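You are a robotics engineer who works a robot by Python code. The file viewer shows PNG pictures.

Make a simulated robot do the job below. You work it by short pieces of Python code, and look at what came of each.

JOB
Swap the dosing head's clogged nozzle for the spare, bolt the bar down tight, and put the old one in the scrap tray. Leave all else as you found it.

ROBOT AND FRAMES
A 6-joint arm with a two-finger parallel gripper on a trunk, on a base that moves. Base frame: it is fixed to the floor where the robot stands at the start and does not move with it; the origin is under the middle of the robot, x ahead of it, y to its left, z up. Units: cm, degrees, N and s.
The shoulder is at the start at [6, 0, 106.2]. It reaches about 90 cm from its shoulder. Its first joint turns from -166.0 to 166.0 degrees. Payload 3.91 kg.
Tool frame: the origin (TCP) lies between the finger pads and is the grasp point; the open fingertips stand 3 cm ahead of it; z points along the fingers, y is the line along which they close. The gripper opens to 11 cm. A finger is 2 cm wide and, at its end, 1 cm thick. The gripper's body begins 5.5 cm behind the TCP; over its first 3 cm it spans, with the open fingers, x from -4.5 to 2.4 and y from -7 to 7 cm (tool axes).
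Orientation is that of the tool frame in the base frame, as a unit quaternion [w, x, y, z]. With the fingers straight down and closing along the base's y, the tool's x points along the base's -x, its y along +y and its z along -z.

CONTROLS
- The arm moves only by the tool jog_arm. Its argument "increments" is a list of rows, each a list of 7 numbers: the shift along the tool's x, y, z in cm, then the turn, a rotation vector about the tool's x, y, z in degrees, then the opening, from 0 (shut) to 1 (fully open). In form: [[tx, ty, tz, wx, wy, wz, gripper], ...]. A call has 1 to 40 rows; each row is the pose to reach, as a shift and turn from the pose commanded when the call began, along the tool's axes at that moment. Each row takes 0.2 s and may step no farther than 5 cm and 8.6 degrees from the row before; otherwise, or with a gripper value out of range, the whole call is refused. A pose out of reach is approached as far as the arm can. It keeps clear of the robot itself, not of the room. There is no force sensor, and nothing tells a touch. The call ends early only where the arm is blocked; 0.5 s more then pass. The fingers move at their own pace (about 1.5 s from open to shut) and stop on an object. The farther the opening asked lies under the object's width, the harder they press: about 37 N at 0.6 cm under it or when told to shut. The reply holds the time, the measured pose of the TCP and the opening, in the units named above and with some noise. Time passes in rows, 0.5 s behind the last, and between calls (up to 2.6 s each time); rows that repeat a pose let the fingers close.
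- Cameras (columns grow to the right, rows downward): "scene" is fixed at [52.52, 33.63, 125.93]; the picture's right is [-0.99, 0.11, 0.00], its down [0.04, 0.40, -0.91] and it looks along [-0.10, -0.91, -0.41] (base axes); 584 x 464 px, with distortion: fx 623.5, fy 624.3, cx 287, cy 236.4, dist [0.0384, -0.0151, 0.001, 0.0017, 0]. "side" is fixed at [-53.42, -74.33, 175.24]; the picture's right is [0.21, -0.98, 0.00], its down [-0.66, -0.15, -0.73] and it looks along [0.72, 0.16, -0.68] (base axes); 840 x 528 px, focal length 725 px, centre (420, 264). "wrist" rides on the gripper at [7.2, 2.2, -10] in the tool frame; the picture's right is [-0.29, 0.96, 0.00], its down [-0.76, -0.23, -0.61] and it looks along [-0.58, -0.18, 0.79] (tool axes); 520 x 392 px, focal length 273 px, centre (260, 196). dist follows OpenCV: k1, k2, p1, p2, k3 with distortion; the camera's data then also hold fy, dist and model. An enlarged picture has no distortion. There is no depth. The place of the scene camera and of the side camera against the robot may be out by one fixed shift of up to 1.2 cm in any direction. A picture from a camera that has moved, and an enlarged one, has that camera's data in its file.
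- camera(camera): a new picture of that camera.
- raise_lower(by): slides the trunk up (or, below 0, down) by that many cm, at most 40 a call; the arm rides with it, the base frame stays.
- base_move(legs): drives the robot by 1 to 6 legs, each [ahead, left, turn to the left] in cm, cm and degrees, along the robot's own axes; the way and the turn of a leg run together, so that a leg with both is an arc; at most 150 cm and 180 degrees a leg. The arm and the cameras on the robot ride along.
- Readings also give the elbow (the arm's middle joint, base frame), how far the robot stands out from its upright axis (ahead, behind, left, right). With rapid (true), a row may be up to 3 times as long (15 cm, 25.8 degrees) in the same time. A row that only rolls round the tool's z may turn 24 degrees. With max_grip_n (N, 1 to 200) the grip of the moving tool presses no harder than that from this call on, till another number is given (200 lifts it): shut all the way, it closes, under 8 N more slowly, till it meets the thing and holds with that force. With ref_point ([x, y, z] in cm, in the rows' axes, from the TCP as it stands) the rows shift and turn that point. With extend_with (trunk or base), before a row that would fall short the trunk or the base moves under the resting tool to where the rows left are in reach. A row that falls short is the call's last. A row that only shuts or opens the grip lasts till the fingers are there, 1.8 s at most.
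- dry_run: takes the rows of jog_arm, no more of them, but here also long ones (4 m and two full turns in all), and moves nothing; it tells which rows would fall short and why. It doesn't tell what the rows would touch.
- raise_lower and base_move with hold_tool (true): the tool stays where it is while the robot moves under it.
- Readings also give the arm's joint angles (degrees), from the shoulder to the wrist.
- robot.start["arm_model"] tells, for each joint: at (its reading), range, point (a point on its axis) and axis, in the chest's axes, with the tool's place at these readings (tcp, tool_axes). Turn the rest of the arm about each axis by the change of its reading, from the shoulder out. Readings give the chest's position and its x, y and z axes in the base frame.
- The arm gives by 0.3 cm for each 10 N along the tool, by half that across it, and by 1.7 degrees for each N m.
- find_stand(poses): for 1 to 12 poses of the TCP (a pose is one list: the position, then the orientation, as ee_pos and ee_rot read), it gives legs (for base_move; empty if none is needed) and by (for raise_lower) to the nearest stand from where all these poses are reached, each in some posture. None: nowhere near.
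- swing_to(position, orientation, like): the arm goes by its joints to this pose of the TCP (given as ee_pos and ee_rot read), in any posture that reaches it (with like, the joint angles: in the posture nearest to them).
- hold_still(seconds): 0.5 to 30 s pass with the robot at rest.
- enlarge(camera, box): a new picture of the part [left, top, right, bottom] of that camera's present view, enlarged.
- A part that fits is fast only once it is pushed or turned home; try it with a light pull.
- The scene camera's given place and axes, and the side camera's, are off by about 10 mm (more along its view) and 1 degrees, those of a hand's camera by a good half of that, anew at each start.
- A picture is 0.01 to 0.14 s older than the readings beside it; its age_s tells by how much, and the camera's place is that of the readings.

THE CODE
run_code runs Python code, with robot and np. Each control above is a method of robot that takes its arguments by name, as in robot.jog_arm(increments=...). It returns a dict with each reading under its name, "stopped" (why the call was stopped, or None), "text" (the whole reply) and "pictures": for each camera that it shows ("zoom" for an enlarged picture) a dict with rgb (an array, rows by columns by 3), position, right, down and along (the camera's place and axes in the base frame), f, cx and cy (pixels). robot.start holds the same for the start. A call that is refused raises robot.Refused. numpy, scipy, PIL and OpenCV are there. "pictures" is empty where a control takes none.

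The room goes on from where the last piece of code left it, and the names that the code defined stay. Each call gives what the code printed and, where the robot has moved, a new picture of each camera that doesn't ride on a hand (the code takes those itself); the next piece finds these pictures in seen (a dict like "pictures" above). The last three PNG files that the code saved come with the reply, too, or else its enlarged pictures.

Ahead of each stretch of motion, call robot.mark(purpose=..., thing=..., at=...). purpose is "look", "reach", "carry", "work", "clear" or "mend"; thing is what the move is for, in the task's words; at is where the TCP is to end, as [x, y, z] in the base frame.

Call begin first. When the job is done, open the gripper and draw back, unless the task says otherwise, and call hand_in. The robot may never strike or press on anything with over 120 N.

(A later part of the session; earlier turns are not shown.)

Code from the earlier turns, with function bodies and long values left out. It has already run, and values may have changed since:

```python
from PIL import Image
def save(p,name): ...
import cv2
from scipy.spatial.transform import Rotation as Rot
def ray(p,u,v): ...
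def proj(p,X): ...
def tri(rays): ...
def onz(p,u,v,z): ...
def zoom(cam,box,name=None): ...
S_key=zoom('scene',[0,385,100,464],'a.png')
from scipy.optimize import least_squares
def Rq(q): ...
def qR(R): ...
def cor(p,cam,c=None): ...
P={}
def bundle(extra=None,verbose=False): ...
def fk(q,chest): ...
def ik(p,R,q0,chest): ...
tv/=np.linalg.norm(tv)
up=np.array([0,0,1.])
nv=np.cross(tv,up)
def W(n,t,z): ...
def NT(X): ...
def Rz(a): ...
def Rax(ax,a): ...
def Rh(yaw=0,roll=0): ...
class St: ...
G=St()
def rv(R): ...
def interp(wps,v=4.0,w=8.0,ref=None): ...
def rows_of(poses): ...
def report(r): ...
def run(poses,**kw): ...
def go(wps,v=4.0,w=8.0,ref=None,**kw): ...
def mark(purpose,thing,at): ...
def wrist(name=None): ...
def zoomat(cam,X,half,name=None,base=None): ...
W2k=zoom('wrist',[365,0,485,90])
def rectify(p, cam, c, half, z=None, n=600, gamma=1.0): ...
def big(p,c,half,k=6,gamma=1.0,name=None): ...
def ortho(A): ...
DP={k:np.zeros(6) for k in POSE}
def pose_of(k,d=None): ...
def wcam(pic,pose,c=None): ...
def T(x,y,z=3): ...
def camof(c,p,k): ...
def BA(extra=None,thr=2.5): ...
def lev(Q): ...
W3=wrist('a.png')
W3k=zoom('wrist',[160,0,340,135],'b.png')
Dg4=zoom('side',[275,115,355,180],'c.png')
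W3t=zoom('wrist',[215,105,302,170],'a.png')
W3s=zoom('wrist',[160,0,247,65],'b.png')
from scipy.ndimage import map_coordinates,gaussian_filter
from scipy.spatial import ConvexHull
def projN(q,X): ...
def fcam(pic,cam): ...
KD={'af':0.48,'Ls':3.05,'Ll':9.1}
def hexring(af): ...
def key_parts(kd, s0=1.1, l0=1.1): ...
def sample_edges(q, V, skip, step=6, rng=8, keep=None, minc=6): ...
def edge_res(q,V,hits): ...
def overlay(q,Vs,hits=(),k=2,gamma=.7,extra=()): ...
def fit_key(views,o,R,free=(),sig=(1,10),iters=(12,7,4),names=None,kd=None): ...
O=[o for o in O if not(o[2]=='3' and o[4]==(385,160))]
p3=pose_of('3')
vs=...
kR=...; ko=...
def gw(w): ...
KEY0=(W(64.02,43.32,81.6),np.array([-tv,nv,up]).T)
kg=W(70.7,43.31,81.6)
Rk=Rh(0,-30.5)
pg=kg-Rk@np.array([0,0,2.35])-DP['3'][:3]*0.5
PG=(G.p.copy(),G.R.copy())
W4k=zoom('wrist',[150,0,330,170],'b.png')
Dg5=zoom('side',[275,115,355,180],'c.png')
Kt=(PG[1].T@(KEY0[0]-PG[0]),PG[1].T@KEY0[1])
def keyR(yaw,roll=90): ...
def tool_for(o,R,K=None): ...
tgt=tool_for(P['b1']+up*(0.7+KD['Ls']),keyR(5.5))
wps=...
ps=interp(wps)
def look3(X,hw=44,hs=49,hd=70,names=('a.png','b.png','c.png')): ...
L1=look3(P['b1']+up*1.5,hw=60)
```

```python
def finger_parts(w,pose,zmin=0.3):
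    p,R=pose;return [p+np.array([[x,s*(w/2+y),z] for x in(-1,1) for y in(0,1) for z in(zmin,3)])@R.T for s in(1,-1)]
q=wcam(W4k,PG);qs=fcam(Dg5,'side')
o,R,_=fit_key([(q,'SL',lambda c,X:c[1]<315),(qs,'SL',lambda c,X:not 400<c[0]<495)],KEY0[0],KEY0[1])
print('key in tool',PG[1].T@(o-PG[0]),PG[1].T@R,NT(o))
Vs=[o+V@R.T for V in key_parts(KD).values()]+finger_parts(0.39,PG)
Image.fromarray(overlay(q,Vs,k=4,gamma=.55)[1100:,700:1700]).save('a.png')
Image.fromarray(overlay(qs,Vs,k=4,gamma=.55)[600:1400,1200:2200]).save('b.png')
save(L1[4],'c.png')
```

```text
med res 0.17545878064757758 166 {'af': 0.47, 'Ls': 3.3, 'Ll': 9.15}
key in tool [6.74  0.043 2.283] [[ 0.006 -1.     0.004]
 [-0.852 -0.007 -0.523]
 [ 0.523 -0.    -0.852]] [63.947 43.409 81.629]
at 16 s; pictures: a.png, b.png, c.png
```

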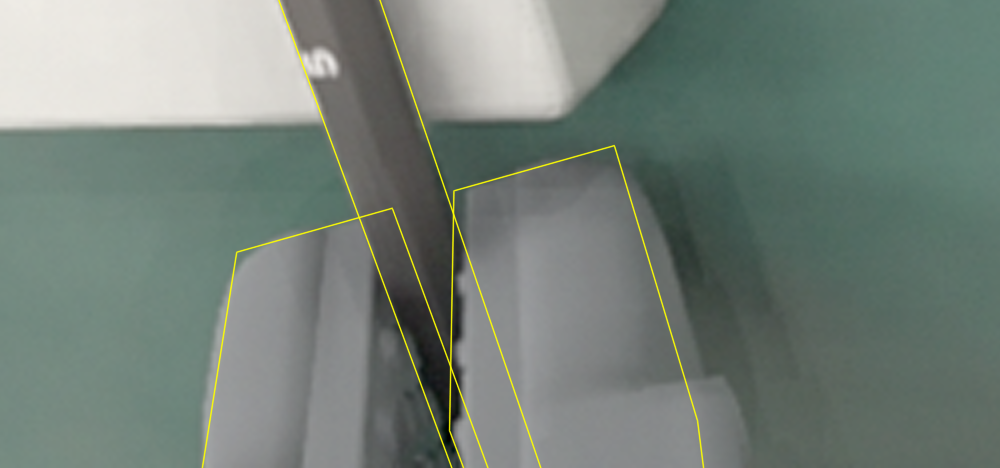

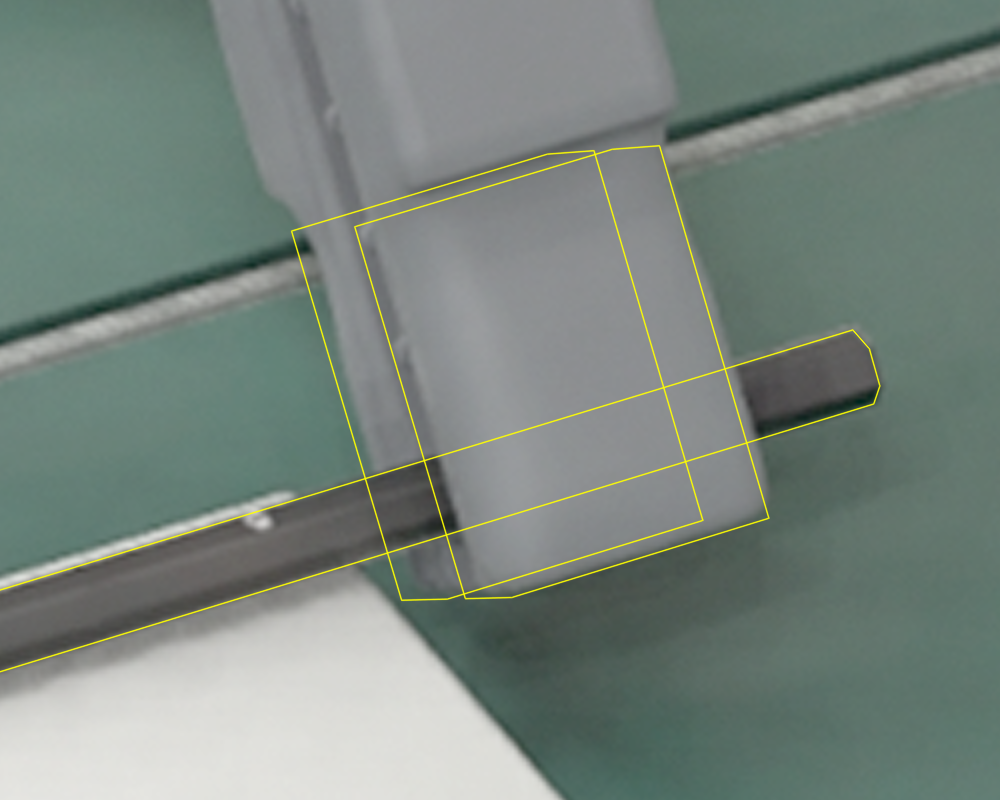

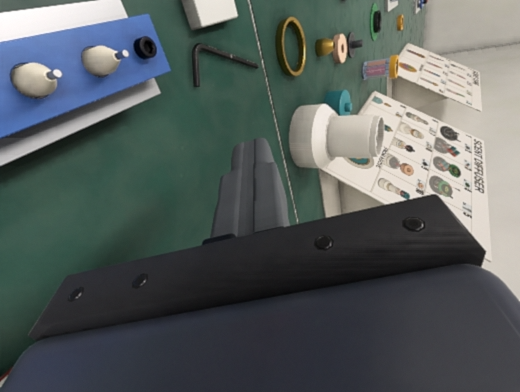

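```python
cur=L1[0]
Wk=zoom('wrist',[180,25,267,90])
Dk2=zoom('side',[285,125,365,175])
qs=fcam(Dk2,'side');qw=wcam(Wk,cur);qd=fcam(L1[3],'side')
a=onz(qd,342,160,80.2);b=onz(qd,343,296,80.2);print(NT(a),NT(b))
Ld=(a-b)/np.linalg.norm(a-b);R=np.array([np.cross(Ld,up),Ld,up]).T
o,R,_=fit_key([(qs,'L'),(qw,'SL')],a-Ld*9.15,R,sig=(1,3),iters=(20,12,7,4),names=['a.png','b.png'])
print(NT(o),[NT(c) for c in R.T],np.degrees(np.arctan2(R[:,1]@tv,R[:,1]@nv)))
KEY1=(o,R)
```

```text
[74.117 47.497 80.2  ] [70.06  38.986 80.2  ]
med res 0.4248831310531682 258 {'af': 0.47, 'Ls': 3.3, 'Ll': 9.15}
[70.046 38.852 80.22 ] [array([ 0.905, -0.425,  0.004]), array([0.424, 0.905, 0.017]), array([-0.011, -0.014,  1.   ])] 64.87824261998931
at 16 s; pictures: a.png, b.png
```

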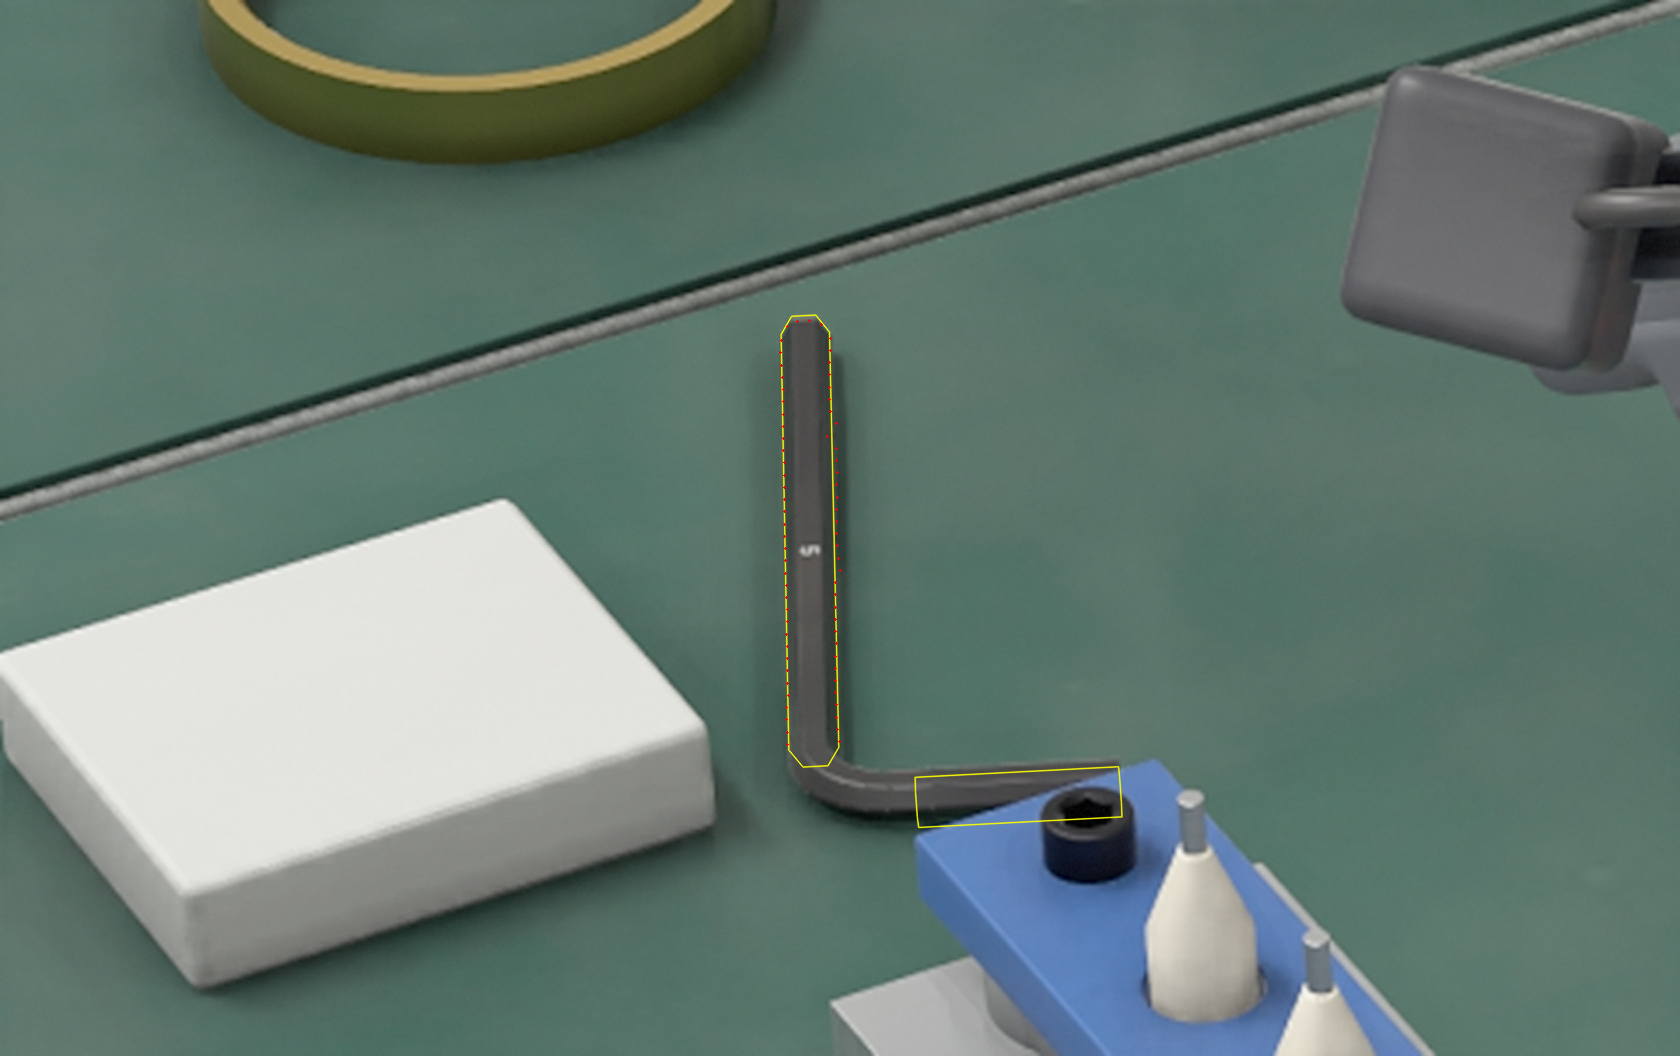

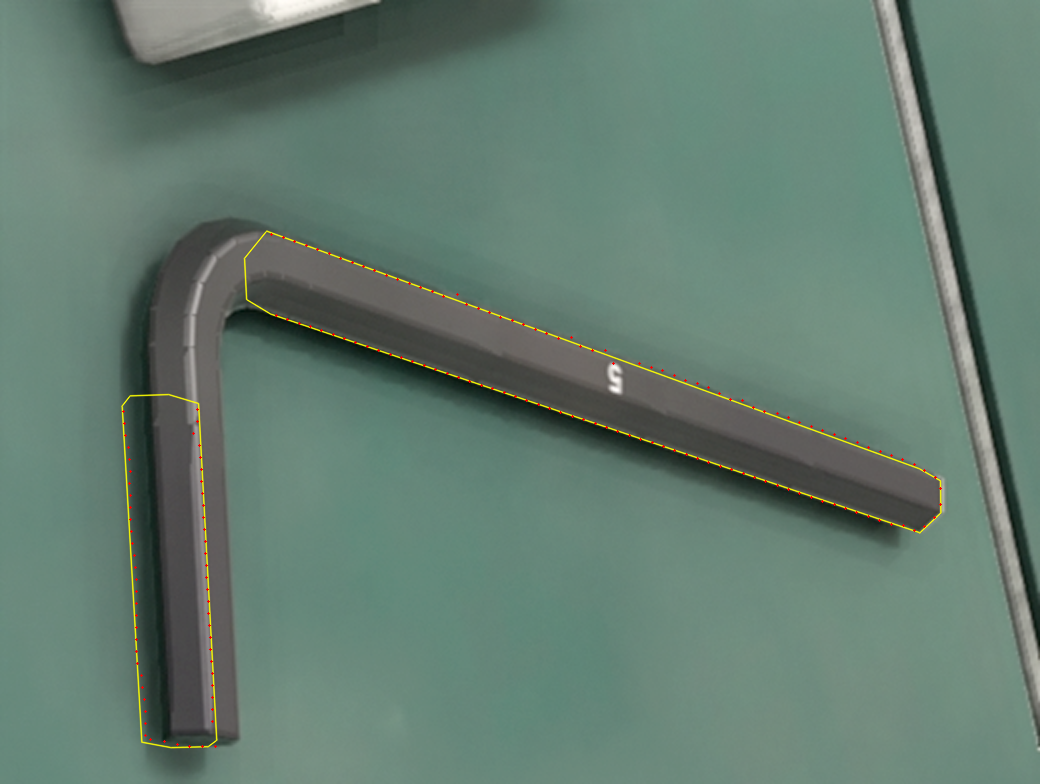

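```python
Ld=Rz(65)@nv
KEY1=(W(70.15,39.08,80.22),keyR(65,0))
kg=KEY1[0]+Ld*3.6
pre=kg+up*(2.77+2.0)
mark('mend','hex key',kg+up*2.8)
r=go([(W(74,37,91),Rh(35,25),gw(1.6)),(pre+up*2,Rh(62,2),gw(1.6)),(pre,Rh(65),gw(1.6),1.5)])
cur=(G.p.copy(),G.R.copy())
W5=wrist('c.png');W5k=zoom('wrist',[160,30,330,170]);Dk3=zoom('side',[285,115,365,175])
qs=fcam(Dk3,'side');qw=wcam(W5k,cur)
Vs=[KEY1[0]+V@KEY1[1].T for V in key_parts(KD).values()]+finger_parts(r['grip_width'],cur)
Image.fromarray(overlay(qw,Vs)).save('a.png');Image.fromarray(overlay(qs,Vs,k=1)).save('b.png')
```

```text
t 19.2 cmd [71.671 42.343 84.99 ] err [0.106 0.058 0.08 ] rot [-0.189  0.13  -0.206] w 1.6 q [23.3, 55.1, 0.0, 74.9, -0.1, 50.1, -42.0]
at 19 s; pictures: scene, side, c.png, a.png, b.png
```

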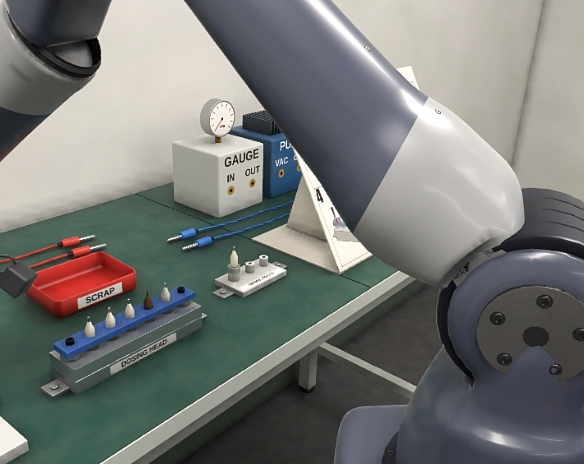

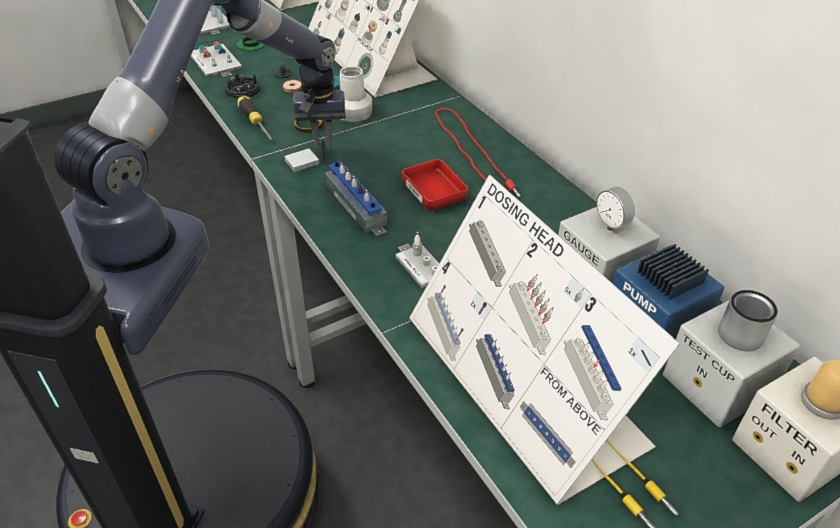

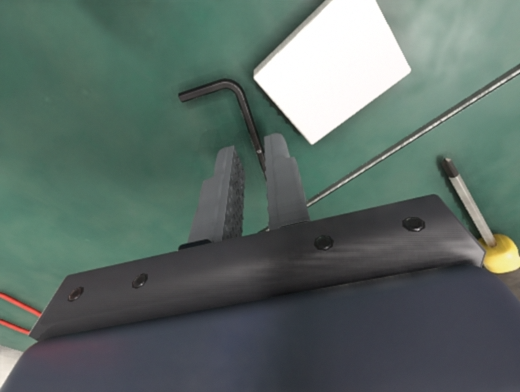

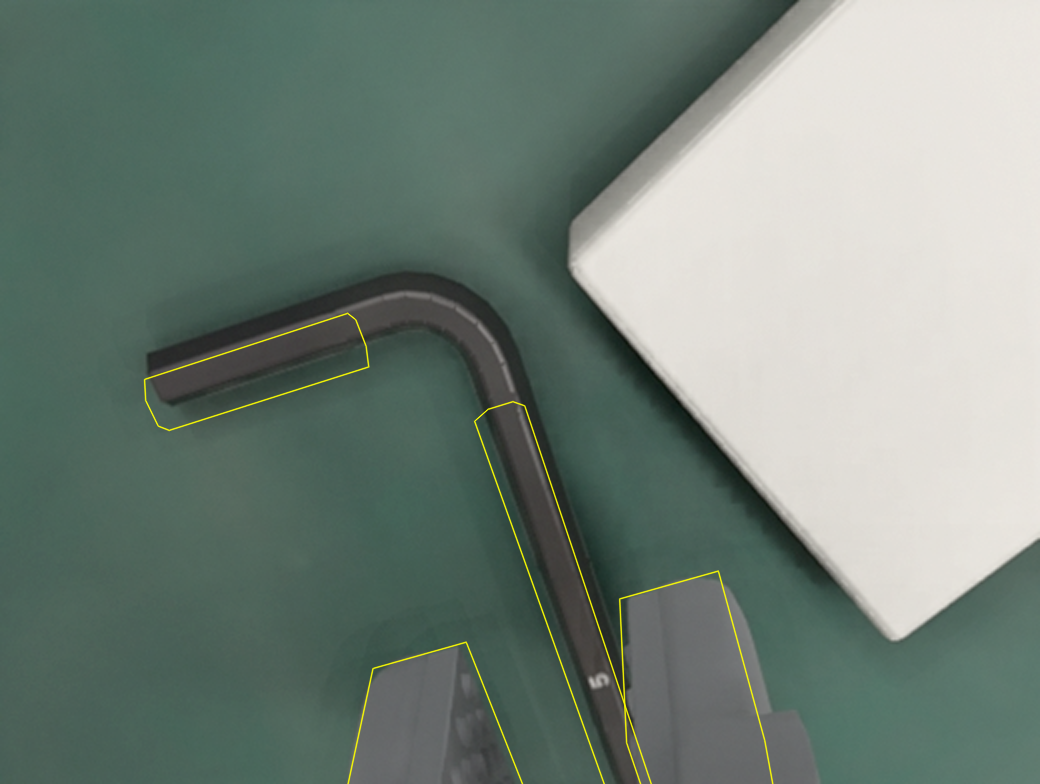

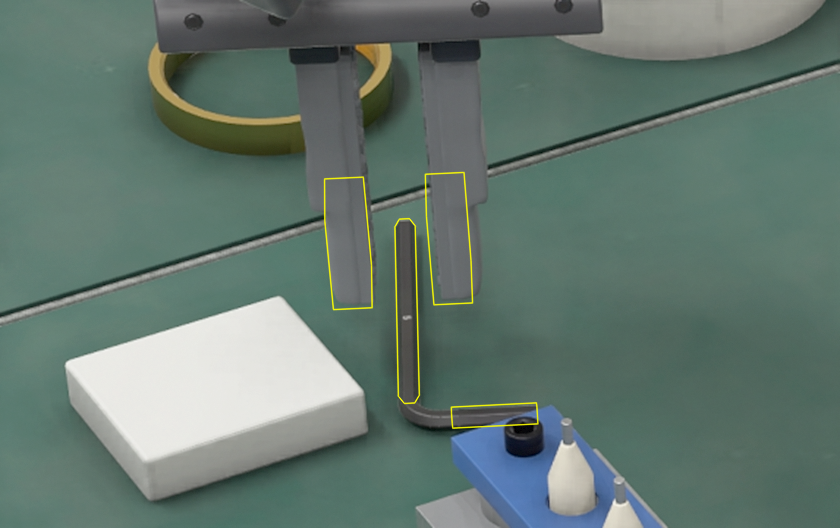

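```python
def meas(): return np.array(G.r['ee_pos']),Rq(G.r['ee_rot'])
m=meas();qw=wcam(W5k,m)
o,R,_=fit_key([(qw,'SL',lambda c,X:c[1]<320),(qs,'L')],KEY1[0],KEY1[1],sig=(.3,1),iters=(14,9,5,3))
print(NT(o),[NT(c) for c in R.T],'in tool',m[1].T@(o+R[:,1]*3.6-m[0]))
kg=o+R[:,1]*3.6;kg[2]=80.22
pg=kg+up*2.77-(m[0]-G.p)
r=go([(pg+up*.5,None,gw(1.2),1.5),(pg,None,gw(1.2),.4),(pg,None,0)])
Da=zoom('side',[295,125,355,170],'a.png')
r=go([(pg+up*1.0,None,0,.4)])
Db=zoom('side',[295,125,355,170],'b.png');Wa=zoom('wrist',[150,30,320,170],'c.png')
```

```text
med res 0.24668334360764632 136 {'af': 0.47, 'Ls': 3.3, 'Ll': 9.15}
[70.18  39.178 79.951] [array([ 0.906, -0.424,  0.   ]), array([0.424, 0.906, 0.015]), array([-0.006, -0.013,  1.   ])] in tool [-0.024  0.077  5.066]
t 20.8 cmd [71.6   42.381 82.91 ] err [-0.001  0.123  0.1  ] rot [-0.189  0.13  -0.206] w 0.45 q [23.2, 57.4, 0.0, 74.7, -0.1, 47.9, -41.8] 
t 21.7 cmd [71.6   42.381 83.91 ] err [-0.     0.081  0.04 ] rot [-0.283  0.195 -0.206] w 0.45 q [23.2, 56.3, 0.0, 75.0, -0.2, 48.9, -41.8]
at 22 s; pictures: scene, side, a.png, b.png, c.png
```

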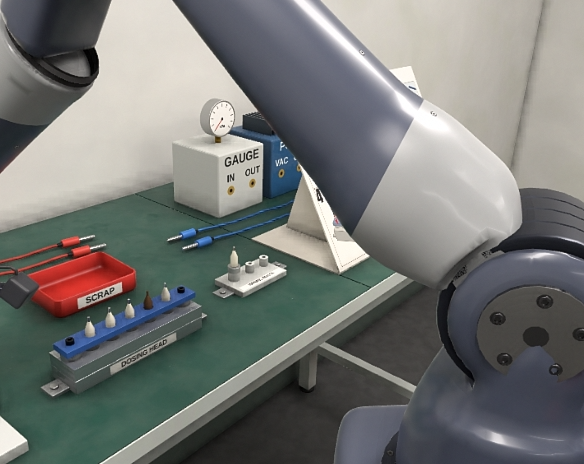

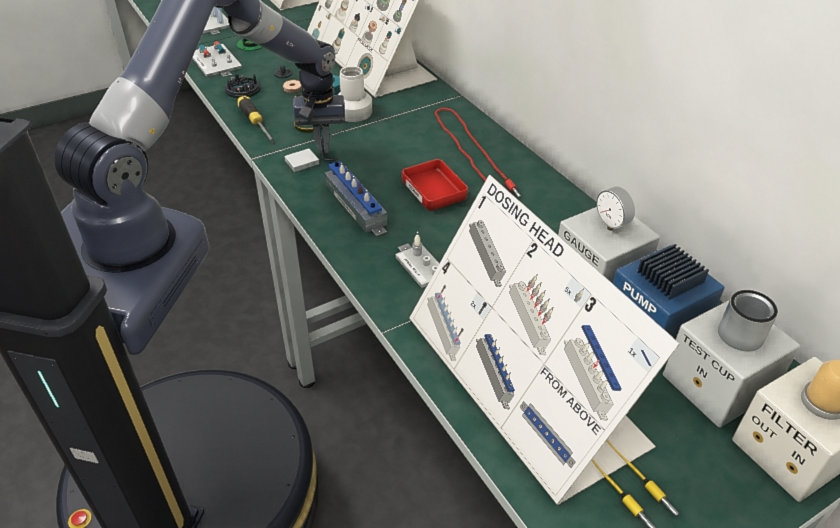

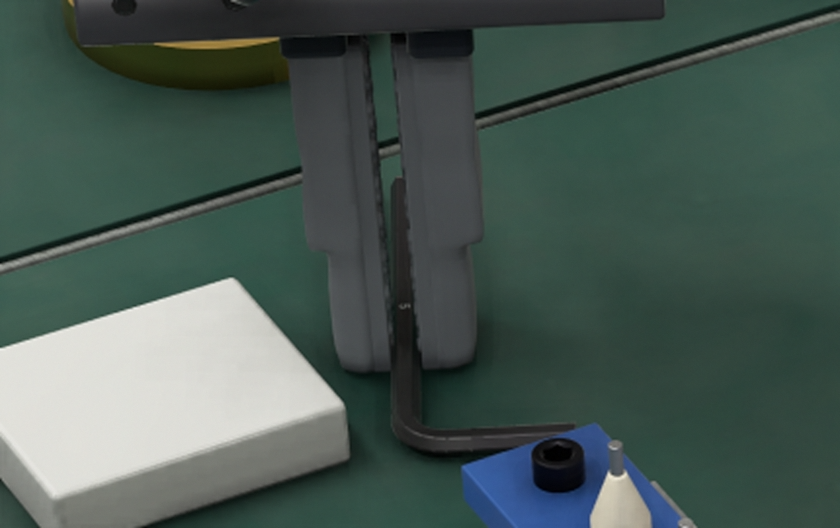

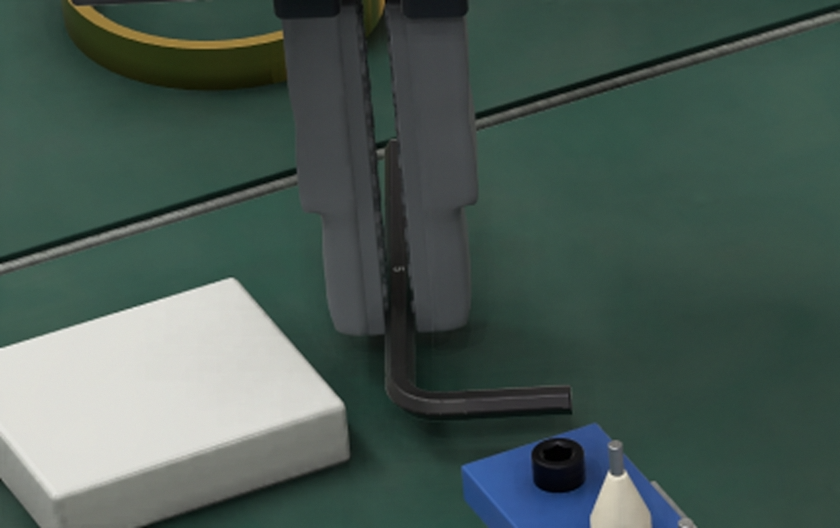

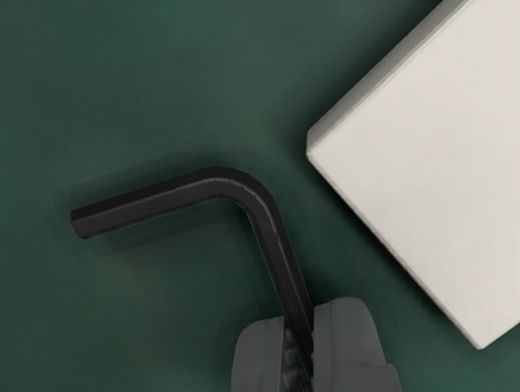

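```python
ID=(np.zeros(3),np.eye(3))
def key_in_hand(K,box=None,names=None,keep=None,sig=(.15,8),iters=(14,9,5,3),pic=None):
    pic=pic or zoom('wrist',box);q=wcam(pic,ID)
    o,R,_=fit_key([(q,'SL',keep or (lambda c,X:abs(X[0])>1.7 and X[0]>0))],K[0],K[1],sig=sig,iters=iters,names=names)
    print('o',o,'S',R[:,0],'L',R[:,1]);return o,R
K0=(np.array([3.6,0,2.77]),np.array([[0,-1,0],[-1,0,0],[0,0,-1.]]).T)
Ka=key_in_hand(K0,pic=Wa,names=['a.png'])
r=robot.hold_still(seconds=1.5);report(r)
Kb=key_in_hand(Ka,box=[150,30,320,170],names=['b.png'])
Dc_=zoom('side',[295,125,355,170],'c.png')
```

```text
med res 0.21557357060041143 24 {'af': 0.47, 'Ls': 3.3, 'Ll': 9.15}
o [3.621 0.023 2.832] S [ 0.031 -0.999  0.007] L [-0.985 -0.029  0.169]
t 23.2 cmd [71.6   42.381 83.91 ] err [0.007 0.088 0.03 ] rot [-0.189  0.13  -0.206] w 0.45 q [23.2, 56.3, 0.0, 75.0, -0.2, 48.8, -41.8] 
med res 0.2129239736168631 34 {'af': 0.47, 'Ls': 3.3, 'Ll': 9.15}
o [ 3.788 -0.002  2.935] S [ 0.018 -1.    -0.014] L [-0.988 -0.02   0.155]
at 23 s; pictures: scene, side, a.png, b.png, c.png
```

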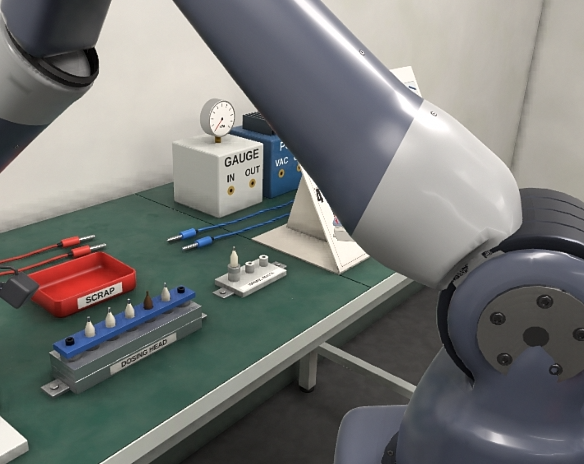

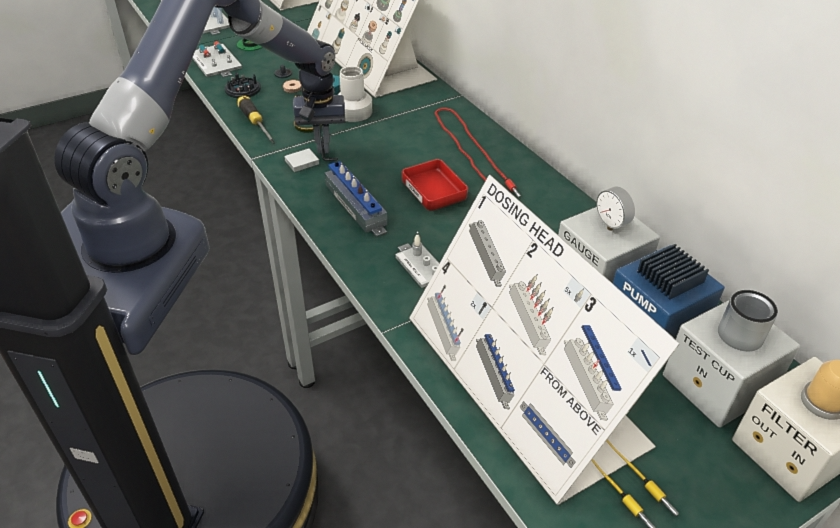

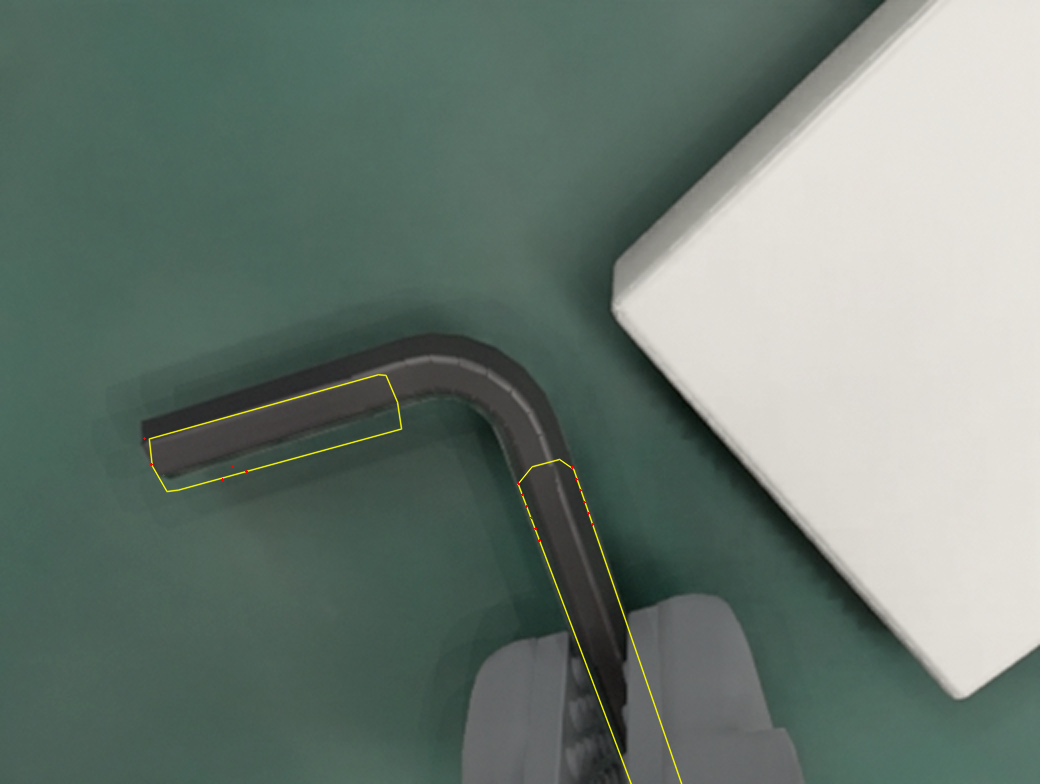

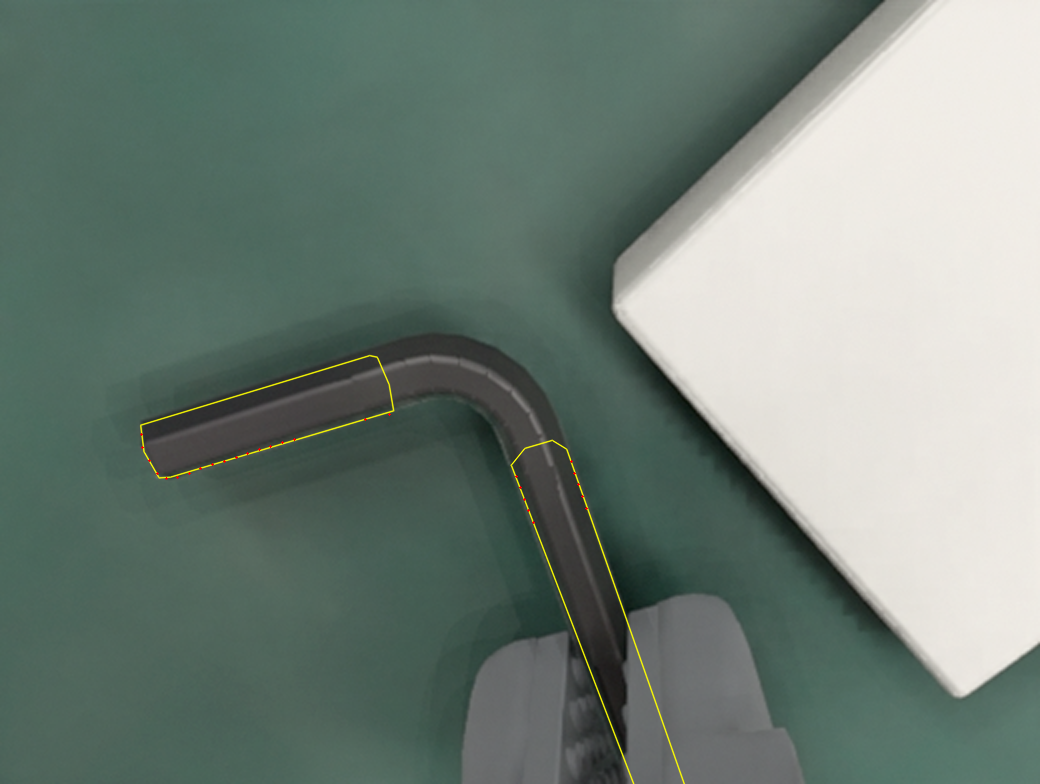

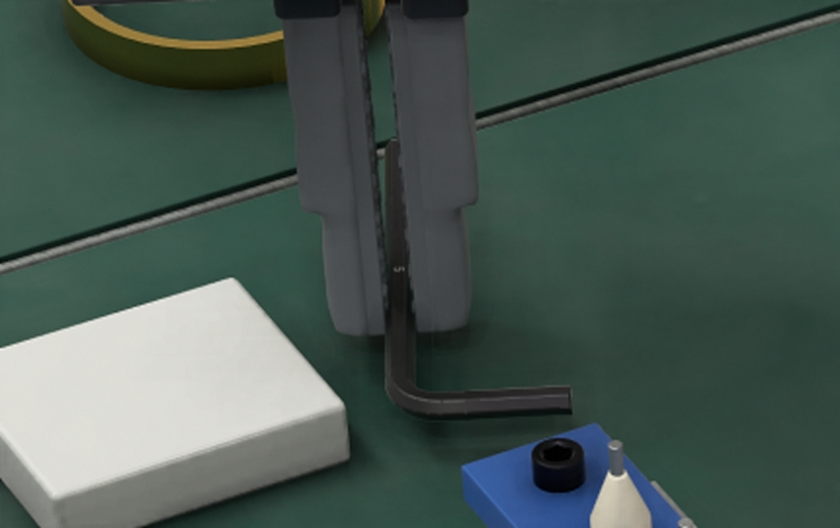

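```python
m=meas();qs=fcam(Dc_,'side');Wb=zoom('wrist',[150,30,320,170]);qw=wcam(Wb,m)
o,R,_=fit_key([(qw,'SL',lambda c,X:c[1]<290),(qs,'S'),(qs,'L',lambda c,X:c[1]>345 or c[1]<150)],m[0]+m[1]@np.array([3.75,0,2.75]),m[1]@K0[1],sig=(.15,2),iters=(10,7,5,3),names=['a.png','b.png'])
Kt=(m[1].T@(o-m[0]),m[1].T@R);print(Kt)
Kt=(np.array([3.75,0,2.77]),K0[1])
CH=np.array([26.57,-1.64,106.2])
def trace(ps,q=None,every=4):
    q=np.array(G.r['joint angles']) if q is None else q
    for i,(p,R,g) in enumerate(ps):
        q,e=ik(p,R,q,CH)
        if i%every==0 or i==len(ps)-1: print(i,np.round(q),round(e,2))
    return q
for yaw,mid in[(185.5,[(110,10),(150,50)]),(-114.5,[(0,0),(-90,0),(-150,20),(-150,70)]),(245.5,[(120,10),(190,60)])]:
    wps=[(G.p+up*7,G.R)]+[tool_for(W(69,34,92),keyR(*a)) for a in mid]+[tool_for(P['b1']+up*4,keyR(yaw))]
    print(yaw);trace(interp(wps),every=6)
```

```text
med res 0.4170609795047797 87 {'af': 0.47, 'Ls': 3.3, 'Ll': 9.15}
(array([ 3.745, -0.153,  2.741]), array([[-0.01 , -1.   , -0.015],
       [-1.   ,  0.01 , -0.002],
       [ 0.002,  0.015, -1.   ]]))
185.5
0 [ 23.  52.   0.  75.   0.  52. -42.] 0.0
6 [ 26.  45.   0.  76.   1.  67. -83.] 0.0
12 [  19.   57.    0.   61.  -16.   98. -108.] 0.0
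18 [  11.   68.    0.   65.  -46.  107. -120.] 0.0
21 [   8.   74.    0.   73.  -62.  107. -119.] 0.0
-114.5
0 [ 23.  52.   0.  75.   0.  52. -42.] 0.0
6 [ 28.  46.   0.  76.   0.  58. -11.] 0.0
12 [33. 42.  0. 79.  0. 59. 28.] 0.0
18 [35. 40.  0. 84.  0. 57. 71.] 0.0
24 [ 33.  35.   0.  91.  -5.  50. 121.] 0.0
30 [ 22.  34.   0.  97. -26.  50. 191.] 0.0
36 [  5.  50.   0.  96. -65.  74. 235.] 0.0
42 [  10.   64.    0.  115. -114.   86.  270.] 0.0
43 [  14.   68.    0.  117. -124.   93.  274.] 0.0
245.5
0 [ 23.  52.   0.  75.   0.  52. -42.] 0.0
6 [ 25.  45.   0.  77.  -0.  66. -84.] 0.0
12 [  19.   48.    0.   74.  -19.   81. -109.] 0.0
18 [   8.   54.    0.   80.  -45.   86. -125.] 0.0
24 [   6.   58.    0.  107.  -92.   78. -102.] 0.0
27 [  14.   68.    0.  117. -124.   93.  -86.] 0.0
at 23 s; pictures: a.png, b.png
```

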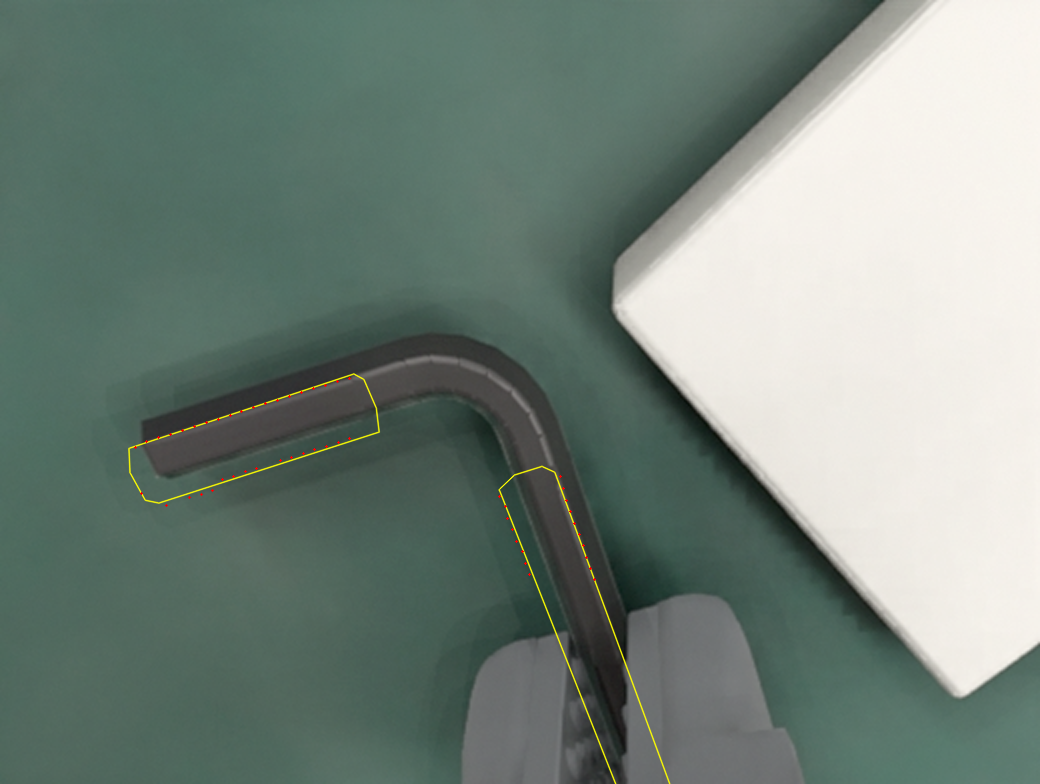

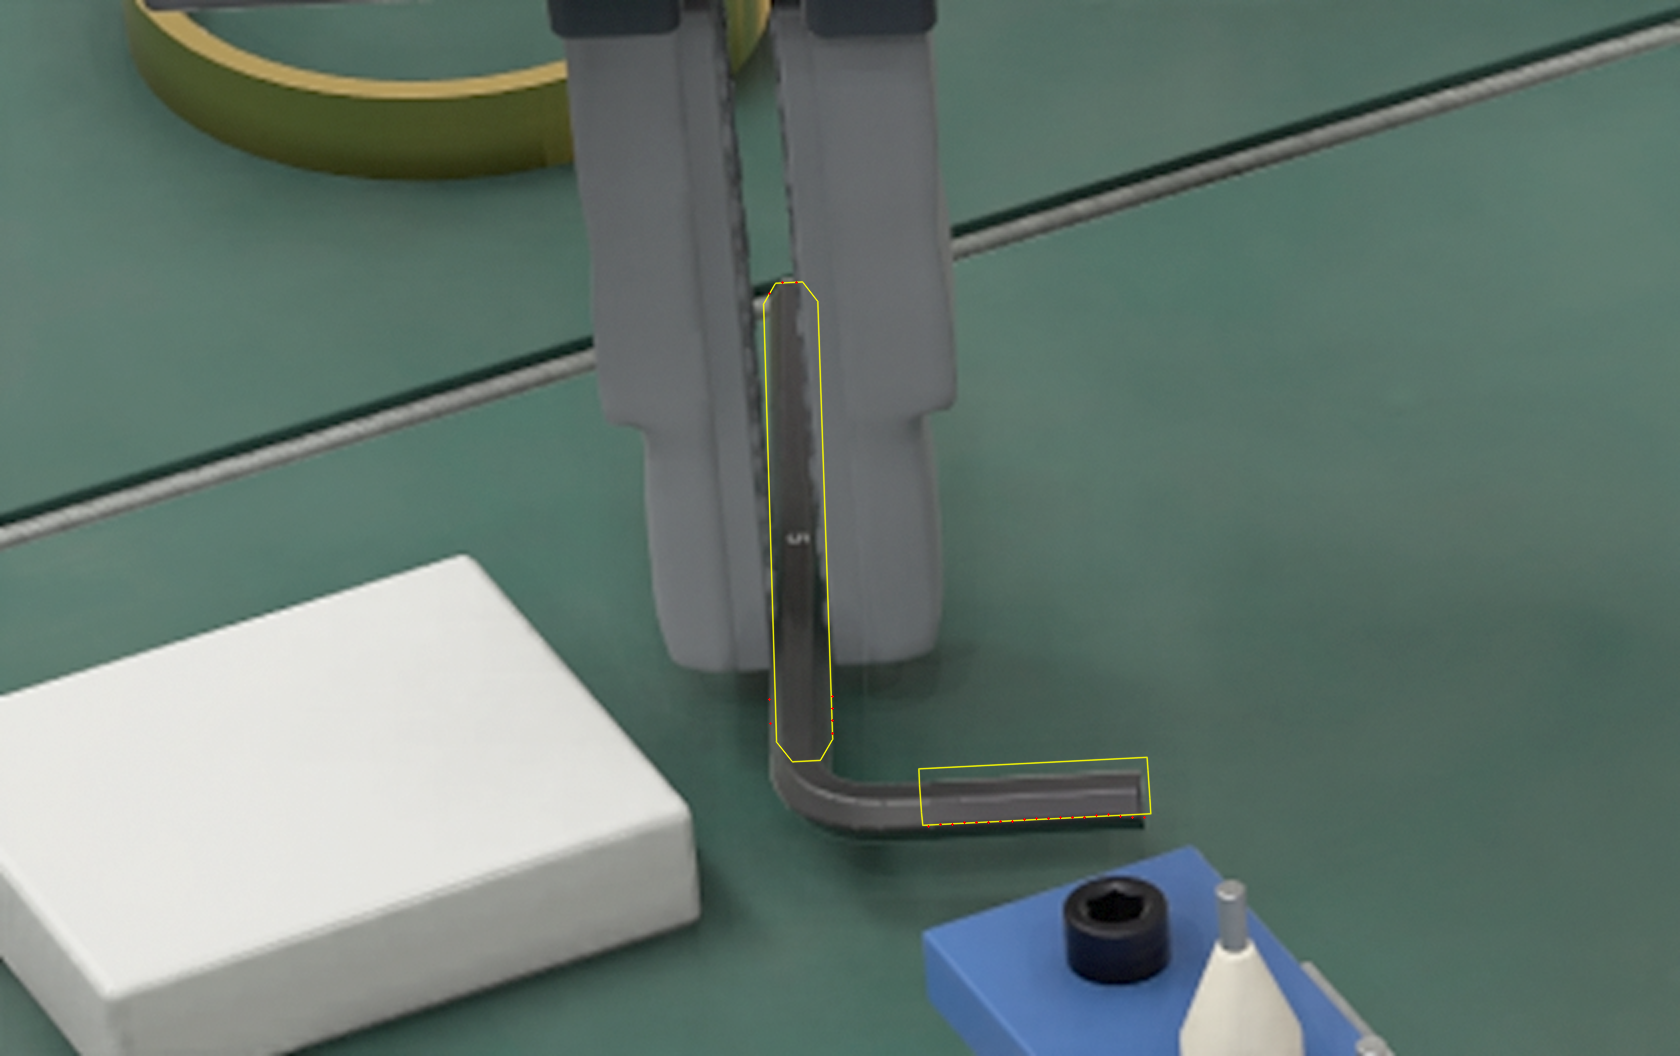

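```python
Kt=(np.array([3.77,0,2.77]),K0[1])
tg=tool_for(P['b2']+up*(0.8+KD['Ls']),keyR(-54.5))
wps=[(G.p+up*4,G.R,0,2),tool_for(W(65,35,89),keyR(35,3)),tool_for(W(63,23,91),keyR(-20,25)),tool_for(W(66.5,14,92),keyR(-48,72)),tool_for(P['b2']+up*(2+KD['Ls']),keyR(-54.5)),(*tg,0,.6)]
ps=interp(wps,v=2.5,w=6.5)
trace(ps,every=3)
print(len(ps),robot.dry_run(increments=rows_of(ps[:40]))['text'])
for p,R,g in ps[::3]:
    c=np.array([[x,y,z] for x in(-4.5,2.4) for y in(-5.6,5.6) for z in(-5.5,-9)])@R.T+p
    i=c[:,2].argmin();print(NT(p),'lowest body',NT(c[i]),'tip',NT(p+R@(Kt[0]+Kt[1][:,0]*3.3)))
```

```text
0 [ 23.  54.   0.  75.   0.  51. -42.] 0.0
3 [ 25.  48.   0.  79.   1.  53. -33.] 0.0
6 [ 29.  42.   0.  85.   4.  53. -20.] 0.0
9 [ 37.  39.   0.  91.  13.  50. -19.] 0.0
12 [ 47.  37.   0.  95.  22.  49. -18.] 0.0
15 [ 57.  35.   0.  98.  31.  48. -18.] 0.0
18 [ 67.  37.   0. 102.  50.  49. -32.] 0.0
21 [ 78.  42.   0. 103.  70.  56. -50.] 0.0
24 [ 86.  50.   0. 103.  84.  67. -61.] 0.0
27 [ 88.  61.   0. 100.  98.  81. -72.] 0.0
30 [ 87.  67.   0.  98. 103.  87. -76.] 0.0
31 every row is in reach
[71.6   42.381 85.91 ] lowest body [78.577 44.092 91.41 ] tip [72.998 37.569 83.14 ]
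[70.229 40.246 89.452] lowest body [73.337 34.876 94.826] tip [70.554 35.292 86.602]
[68.171 37.044 91.766] lowest body [75.23  34.808 96.966] tip [66.89  32.301 88.827]
[67.563 32.114 92.289] lowest body [67.167 25.201 96.697] tip [65.005 28.301 88.869]
[66.954 27.184 92.813] lowest body [64.627 20.182 96.41 ] tip [63.434 24.671 89.062]
[66.345 22.254 93.336] lowest body [62.142 15.803 96.18 ] tip [62.266 21.287 89.437]
[66.347 18.127 93.365] lowest body [60.748 12.239 94.526] tip [62.616 18.74  89.067]
[66.655 14.402 93.147] lowest body [60.205  9.432 92.117] tip [63.82  16.538 88.655]
[66.962 10.677 92.929] lowest body [60.174  7.201 89.894] tip [65.24  14.169 88.731]
[68.493  9.184 91.574] lowest body [62.245  7.369 86.57 ] tip [68.106 13.63  87.987]
[69.207  9.059 89.732] lowest body [67.343  2.201 84.132] tip [69.273 13.736 86.432]
at 23 s; pictures: scene, side
```

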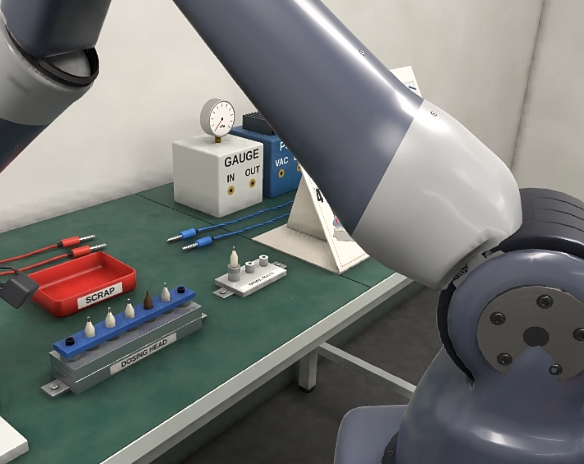

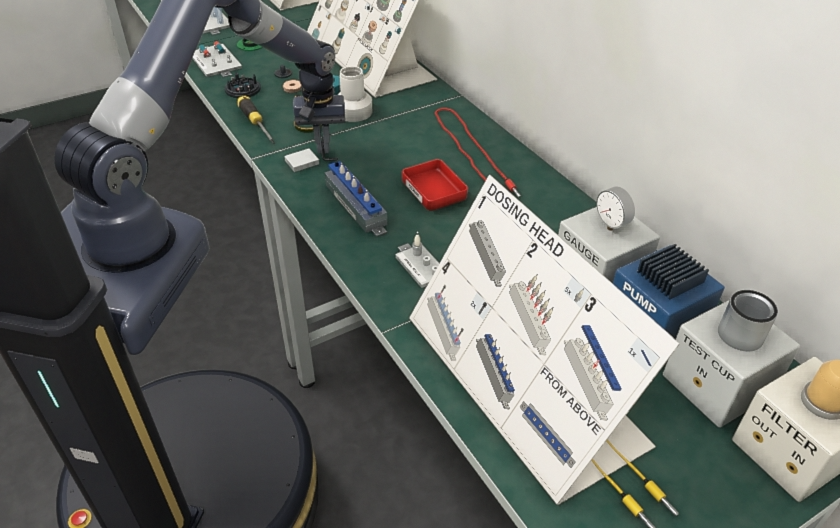

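```python
mark('carry','hex key',tg[0])
r=run(ps[:9])
Wc=zoom('wrist',[150,30,320,170],'a.png')
def keymask(p):
    im=gaussian_filter(p['rgb'].astype(float),(1,1,0));return im
Image.fromarray(np.hstack([Wb['rgb'],Wc['rgb']])).save('a.png')
```

```text
t 25.6 cmd [67.766 33.757 92.115] err [-0.049  0.08   0.115] rot [ 0.137  0.187 -0.206] w 0.45 q [34.9, 40.0, 0.0, 89.0, 9.8, 51.4, -19.0]
at 26 s; pictures: scene, side, a.png
```

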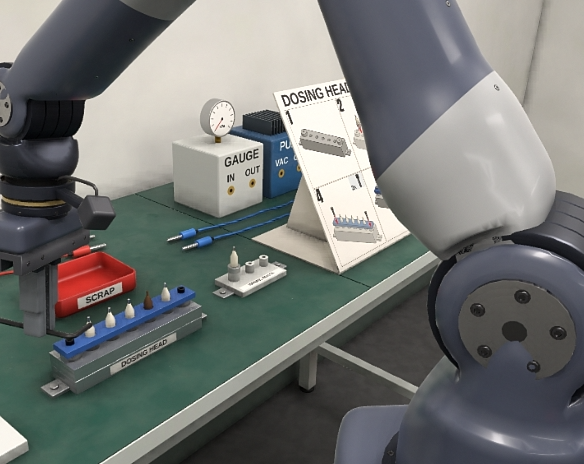

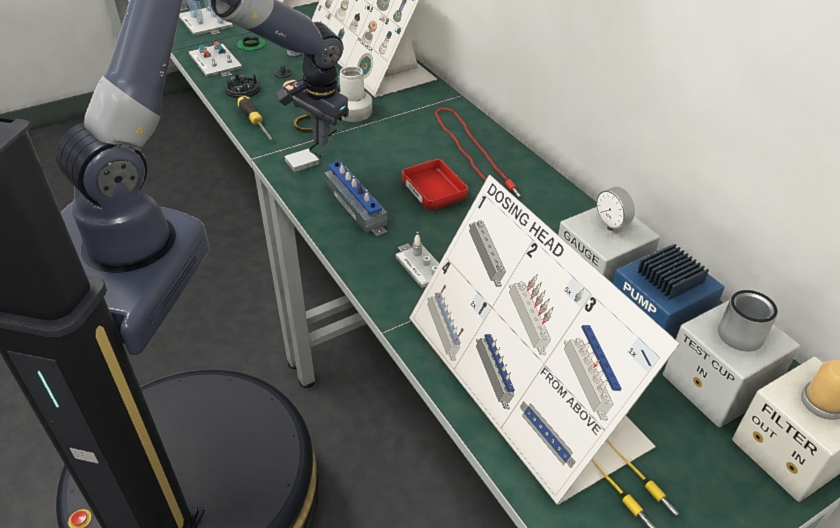

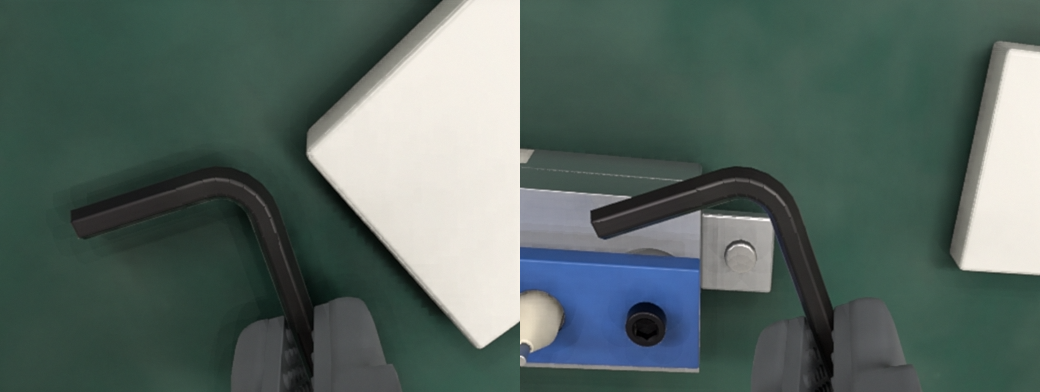

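```python
MID=(meas(),Wc,zoom('scene',[0,290,100,370]),zoom('side',[280,110,360,160]))
r=run(ps[9:])
L2=look3(P['b2']+up*1.8,hw=60)
```

```text
t 31.0 cmd [69.207  9.059 89.732] err [-0.102  0.117  0.058] rot [ 0.    -0.    -0.032] w 0.45 q [87.1, 67.2, 0.0, 98.1, 103.1, 86.6, -75.8]
at 31 s; pictures: scene, side, a.png, b.png, c.png
```

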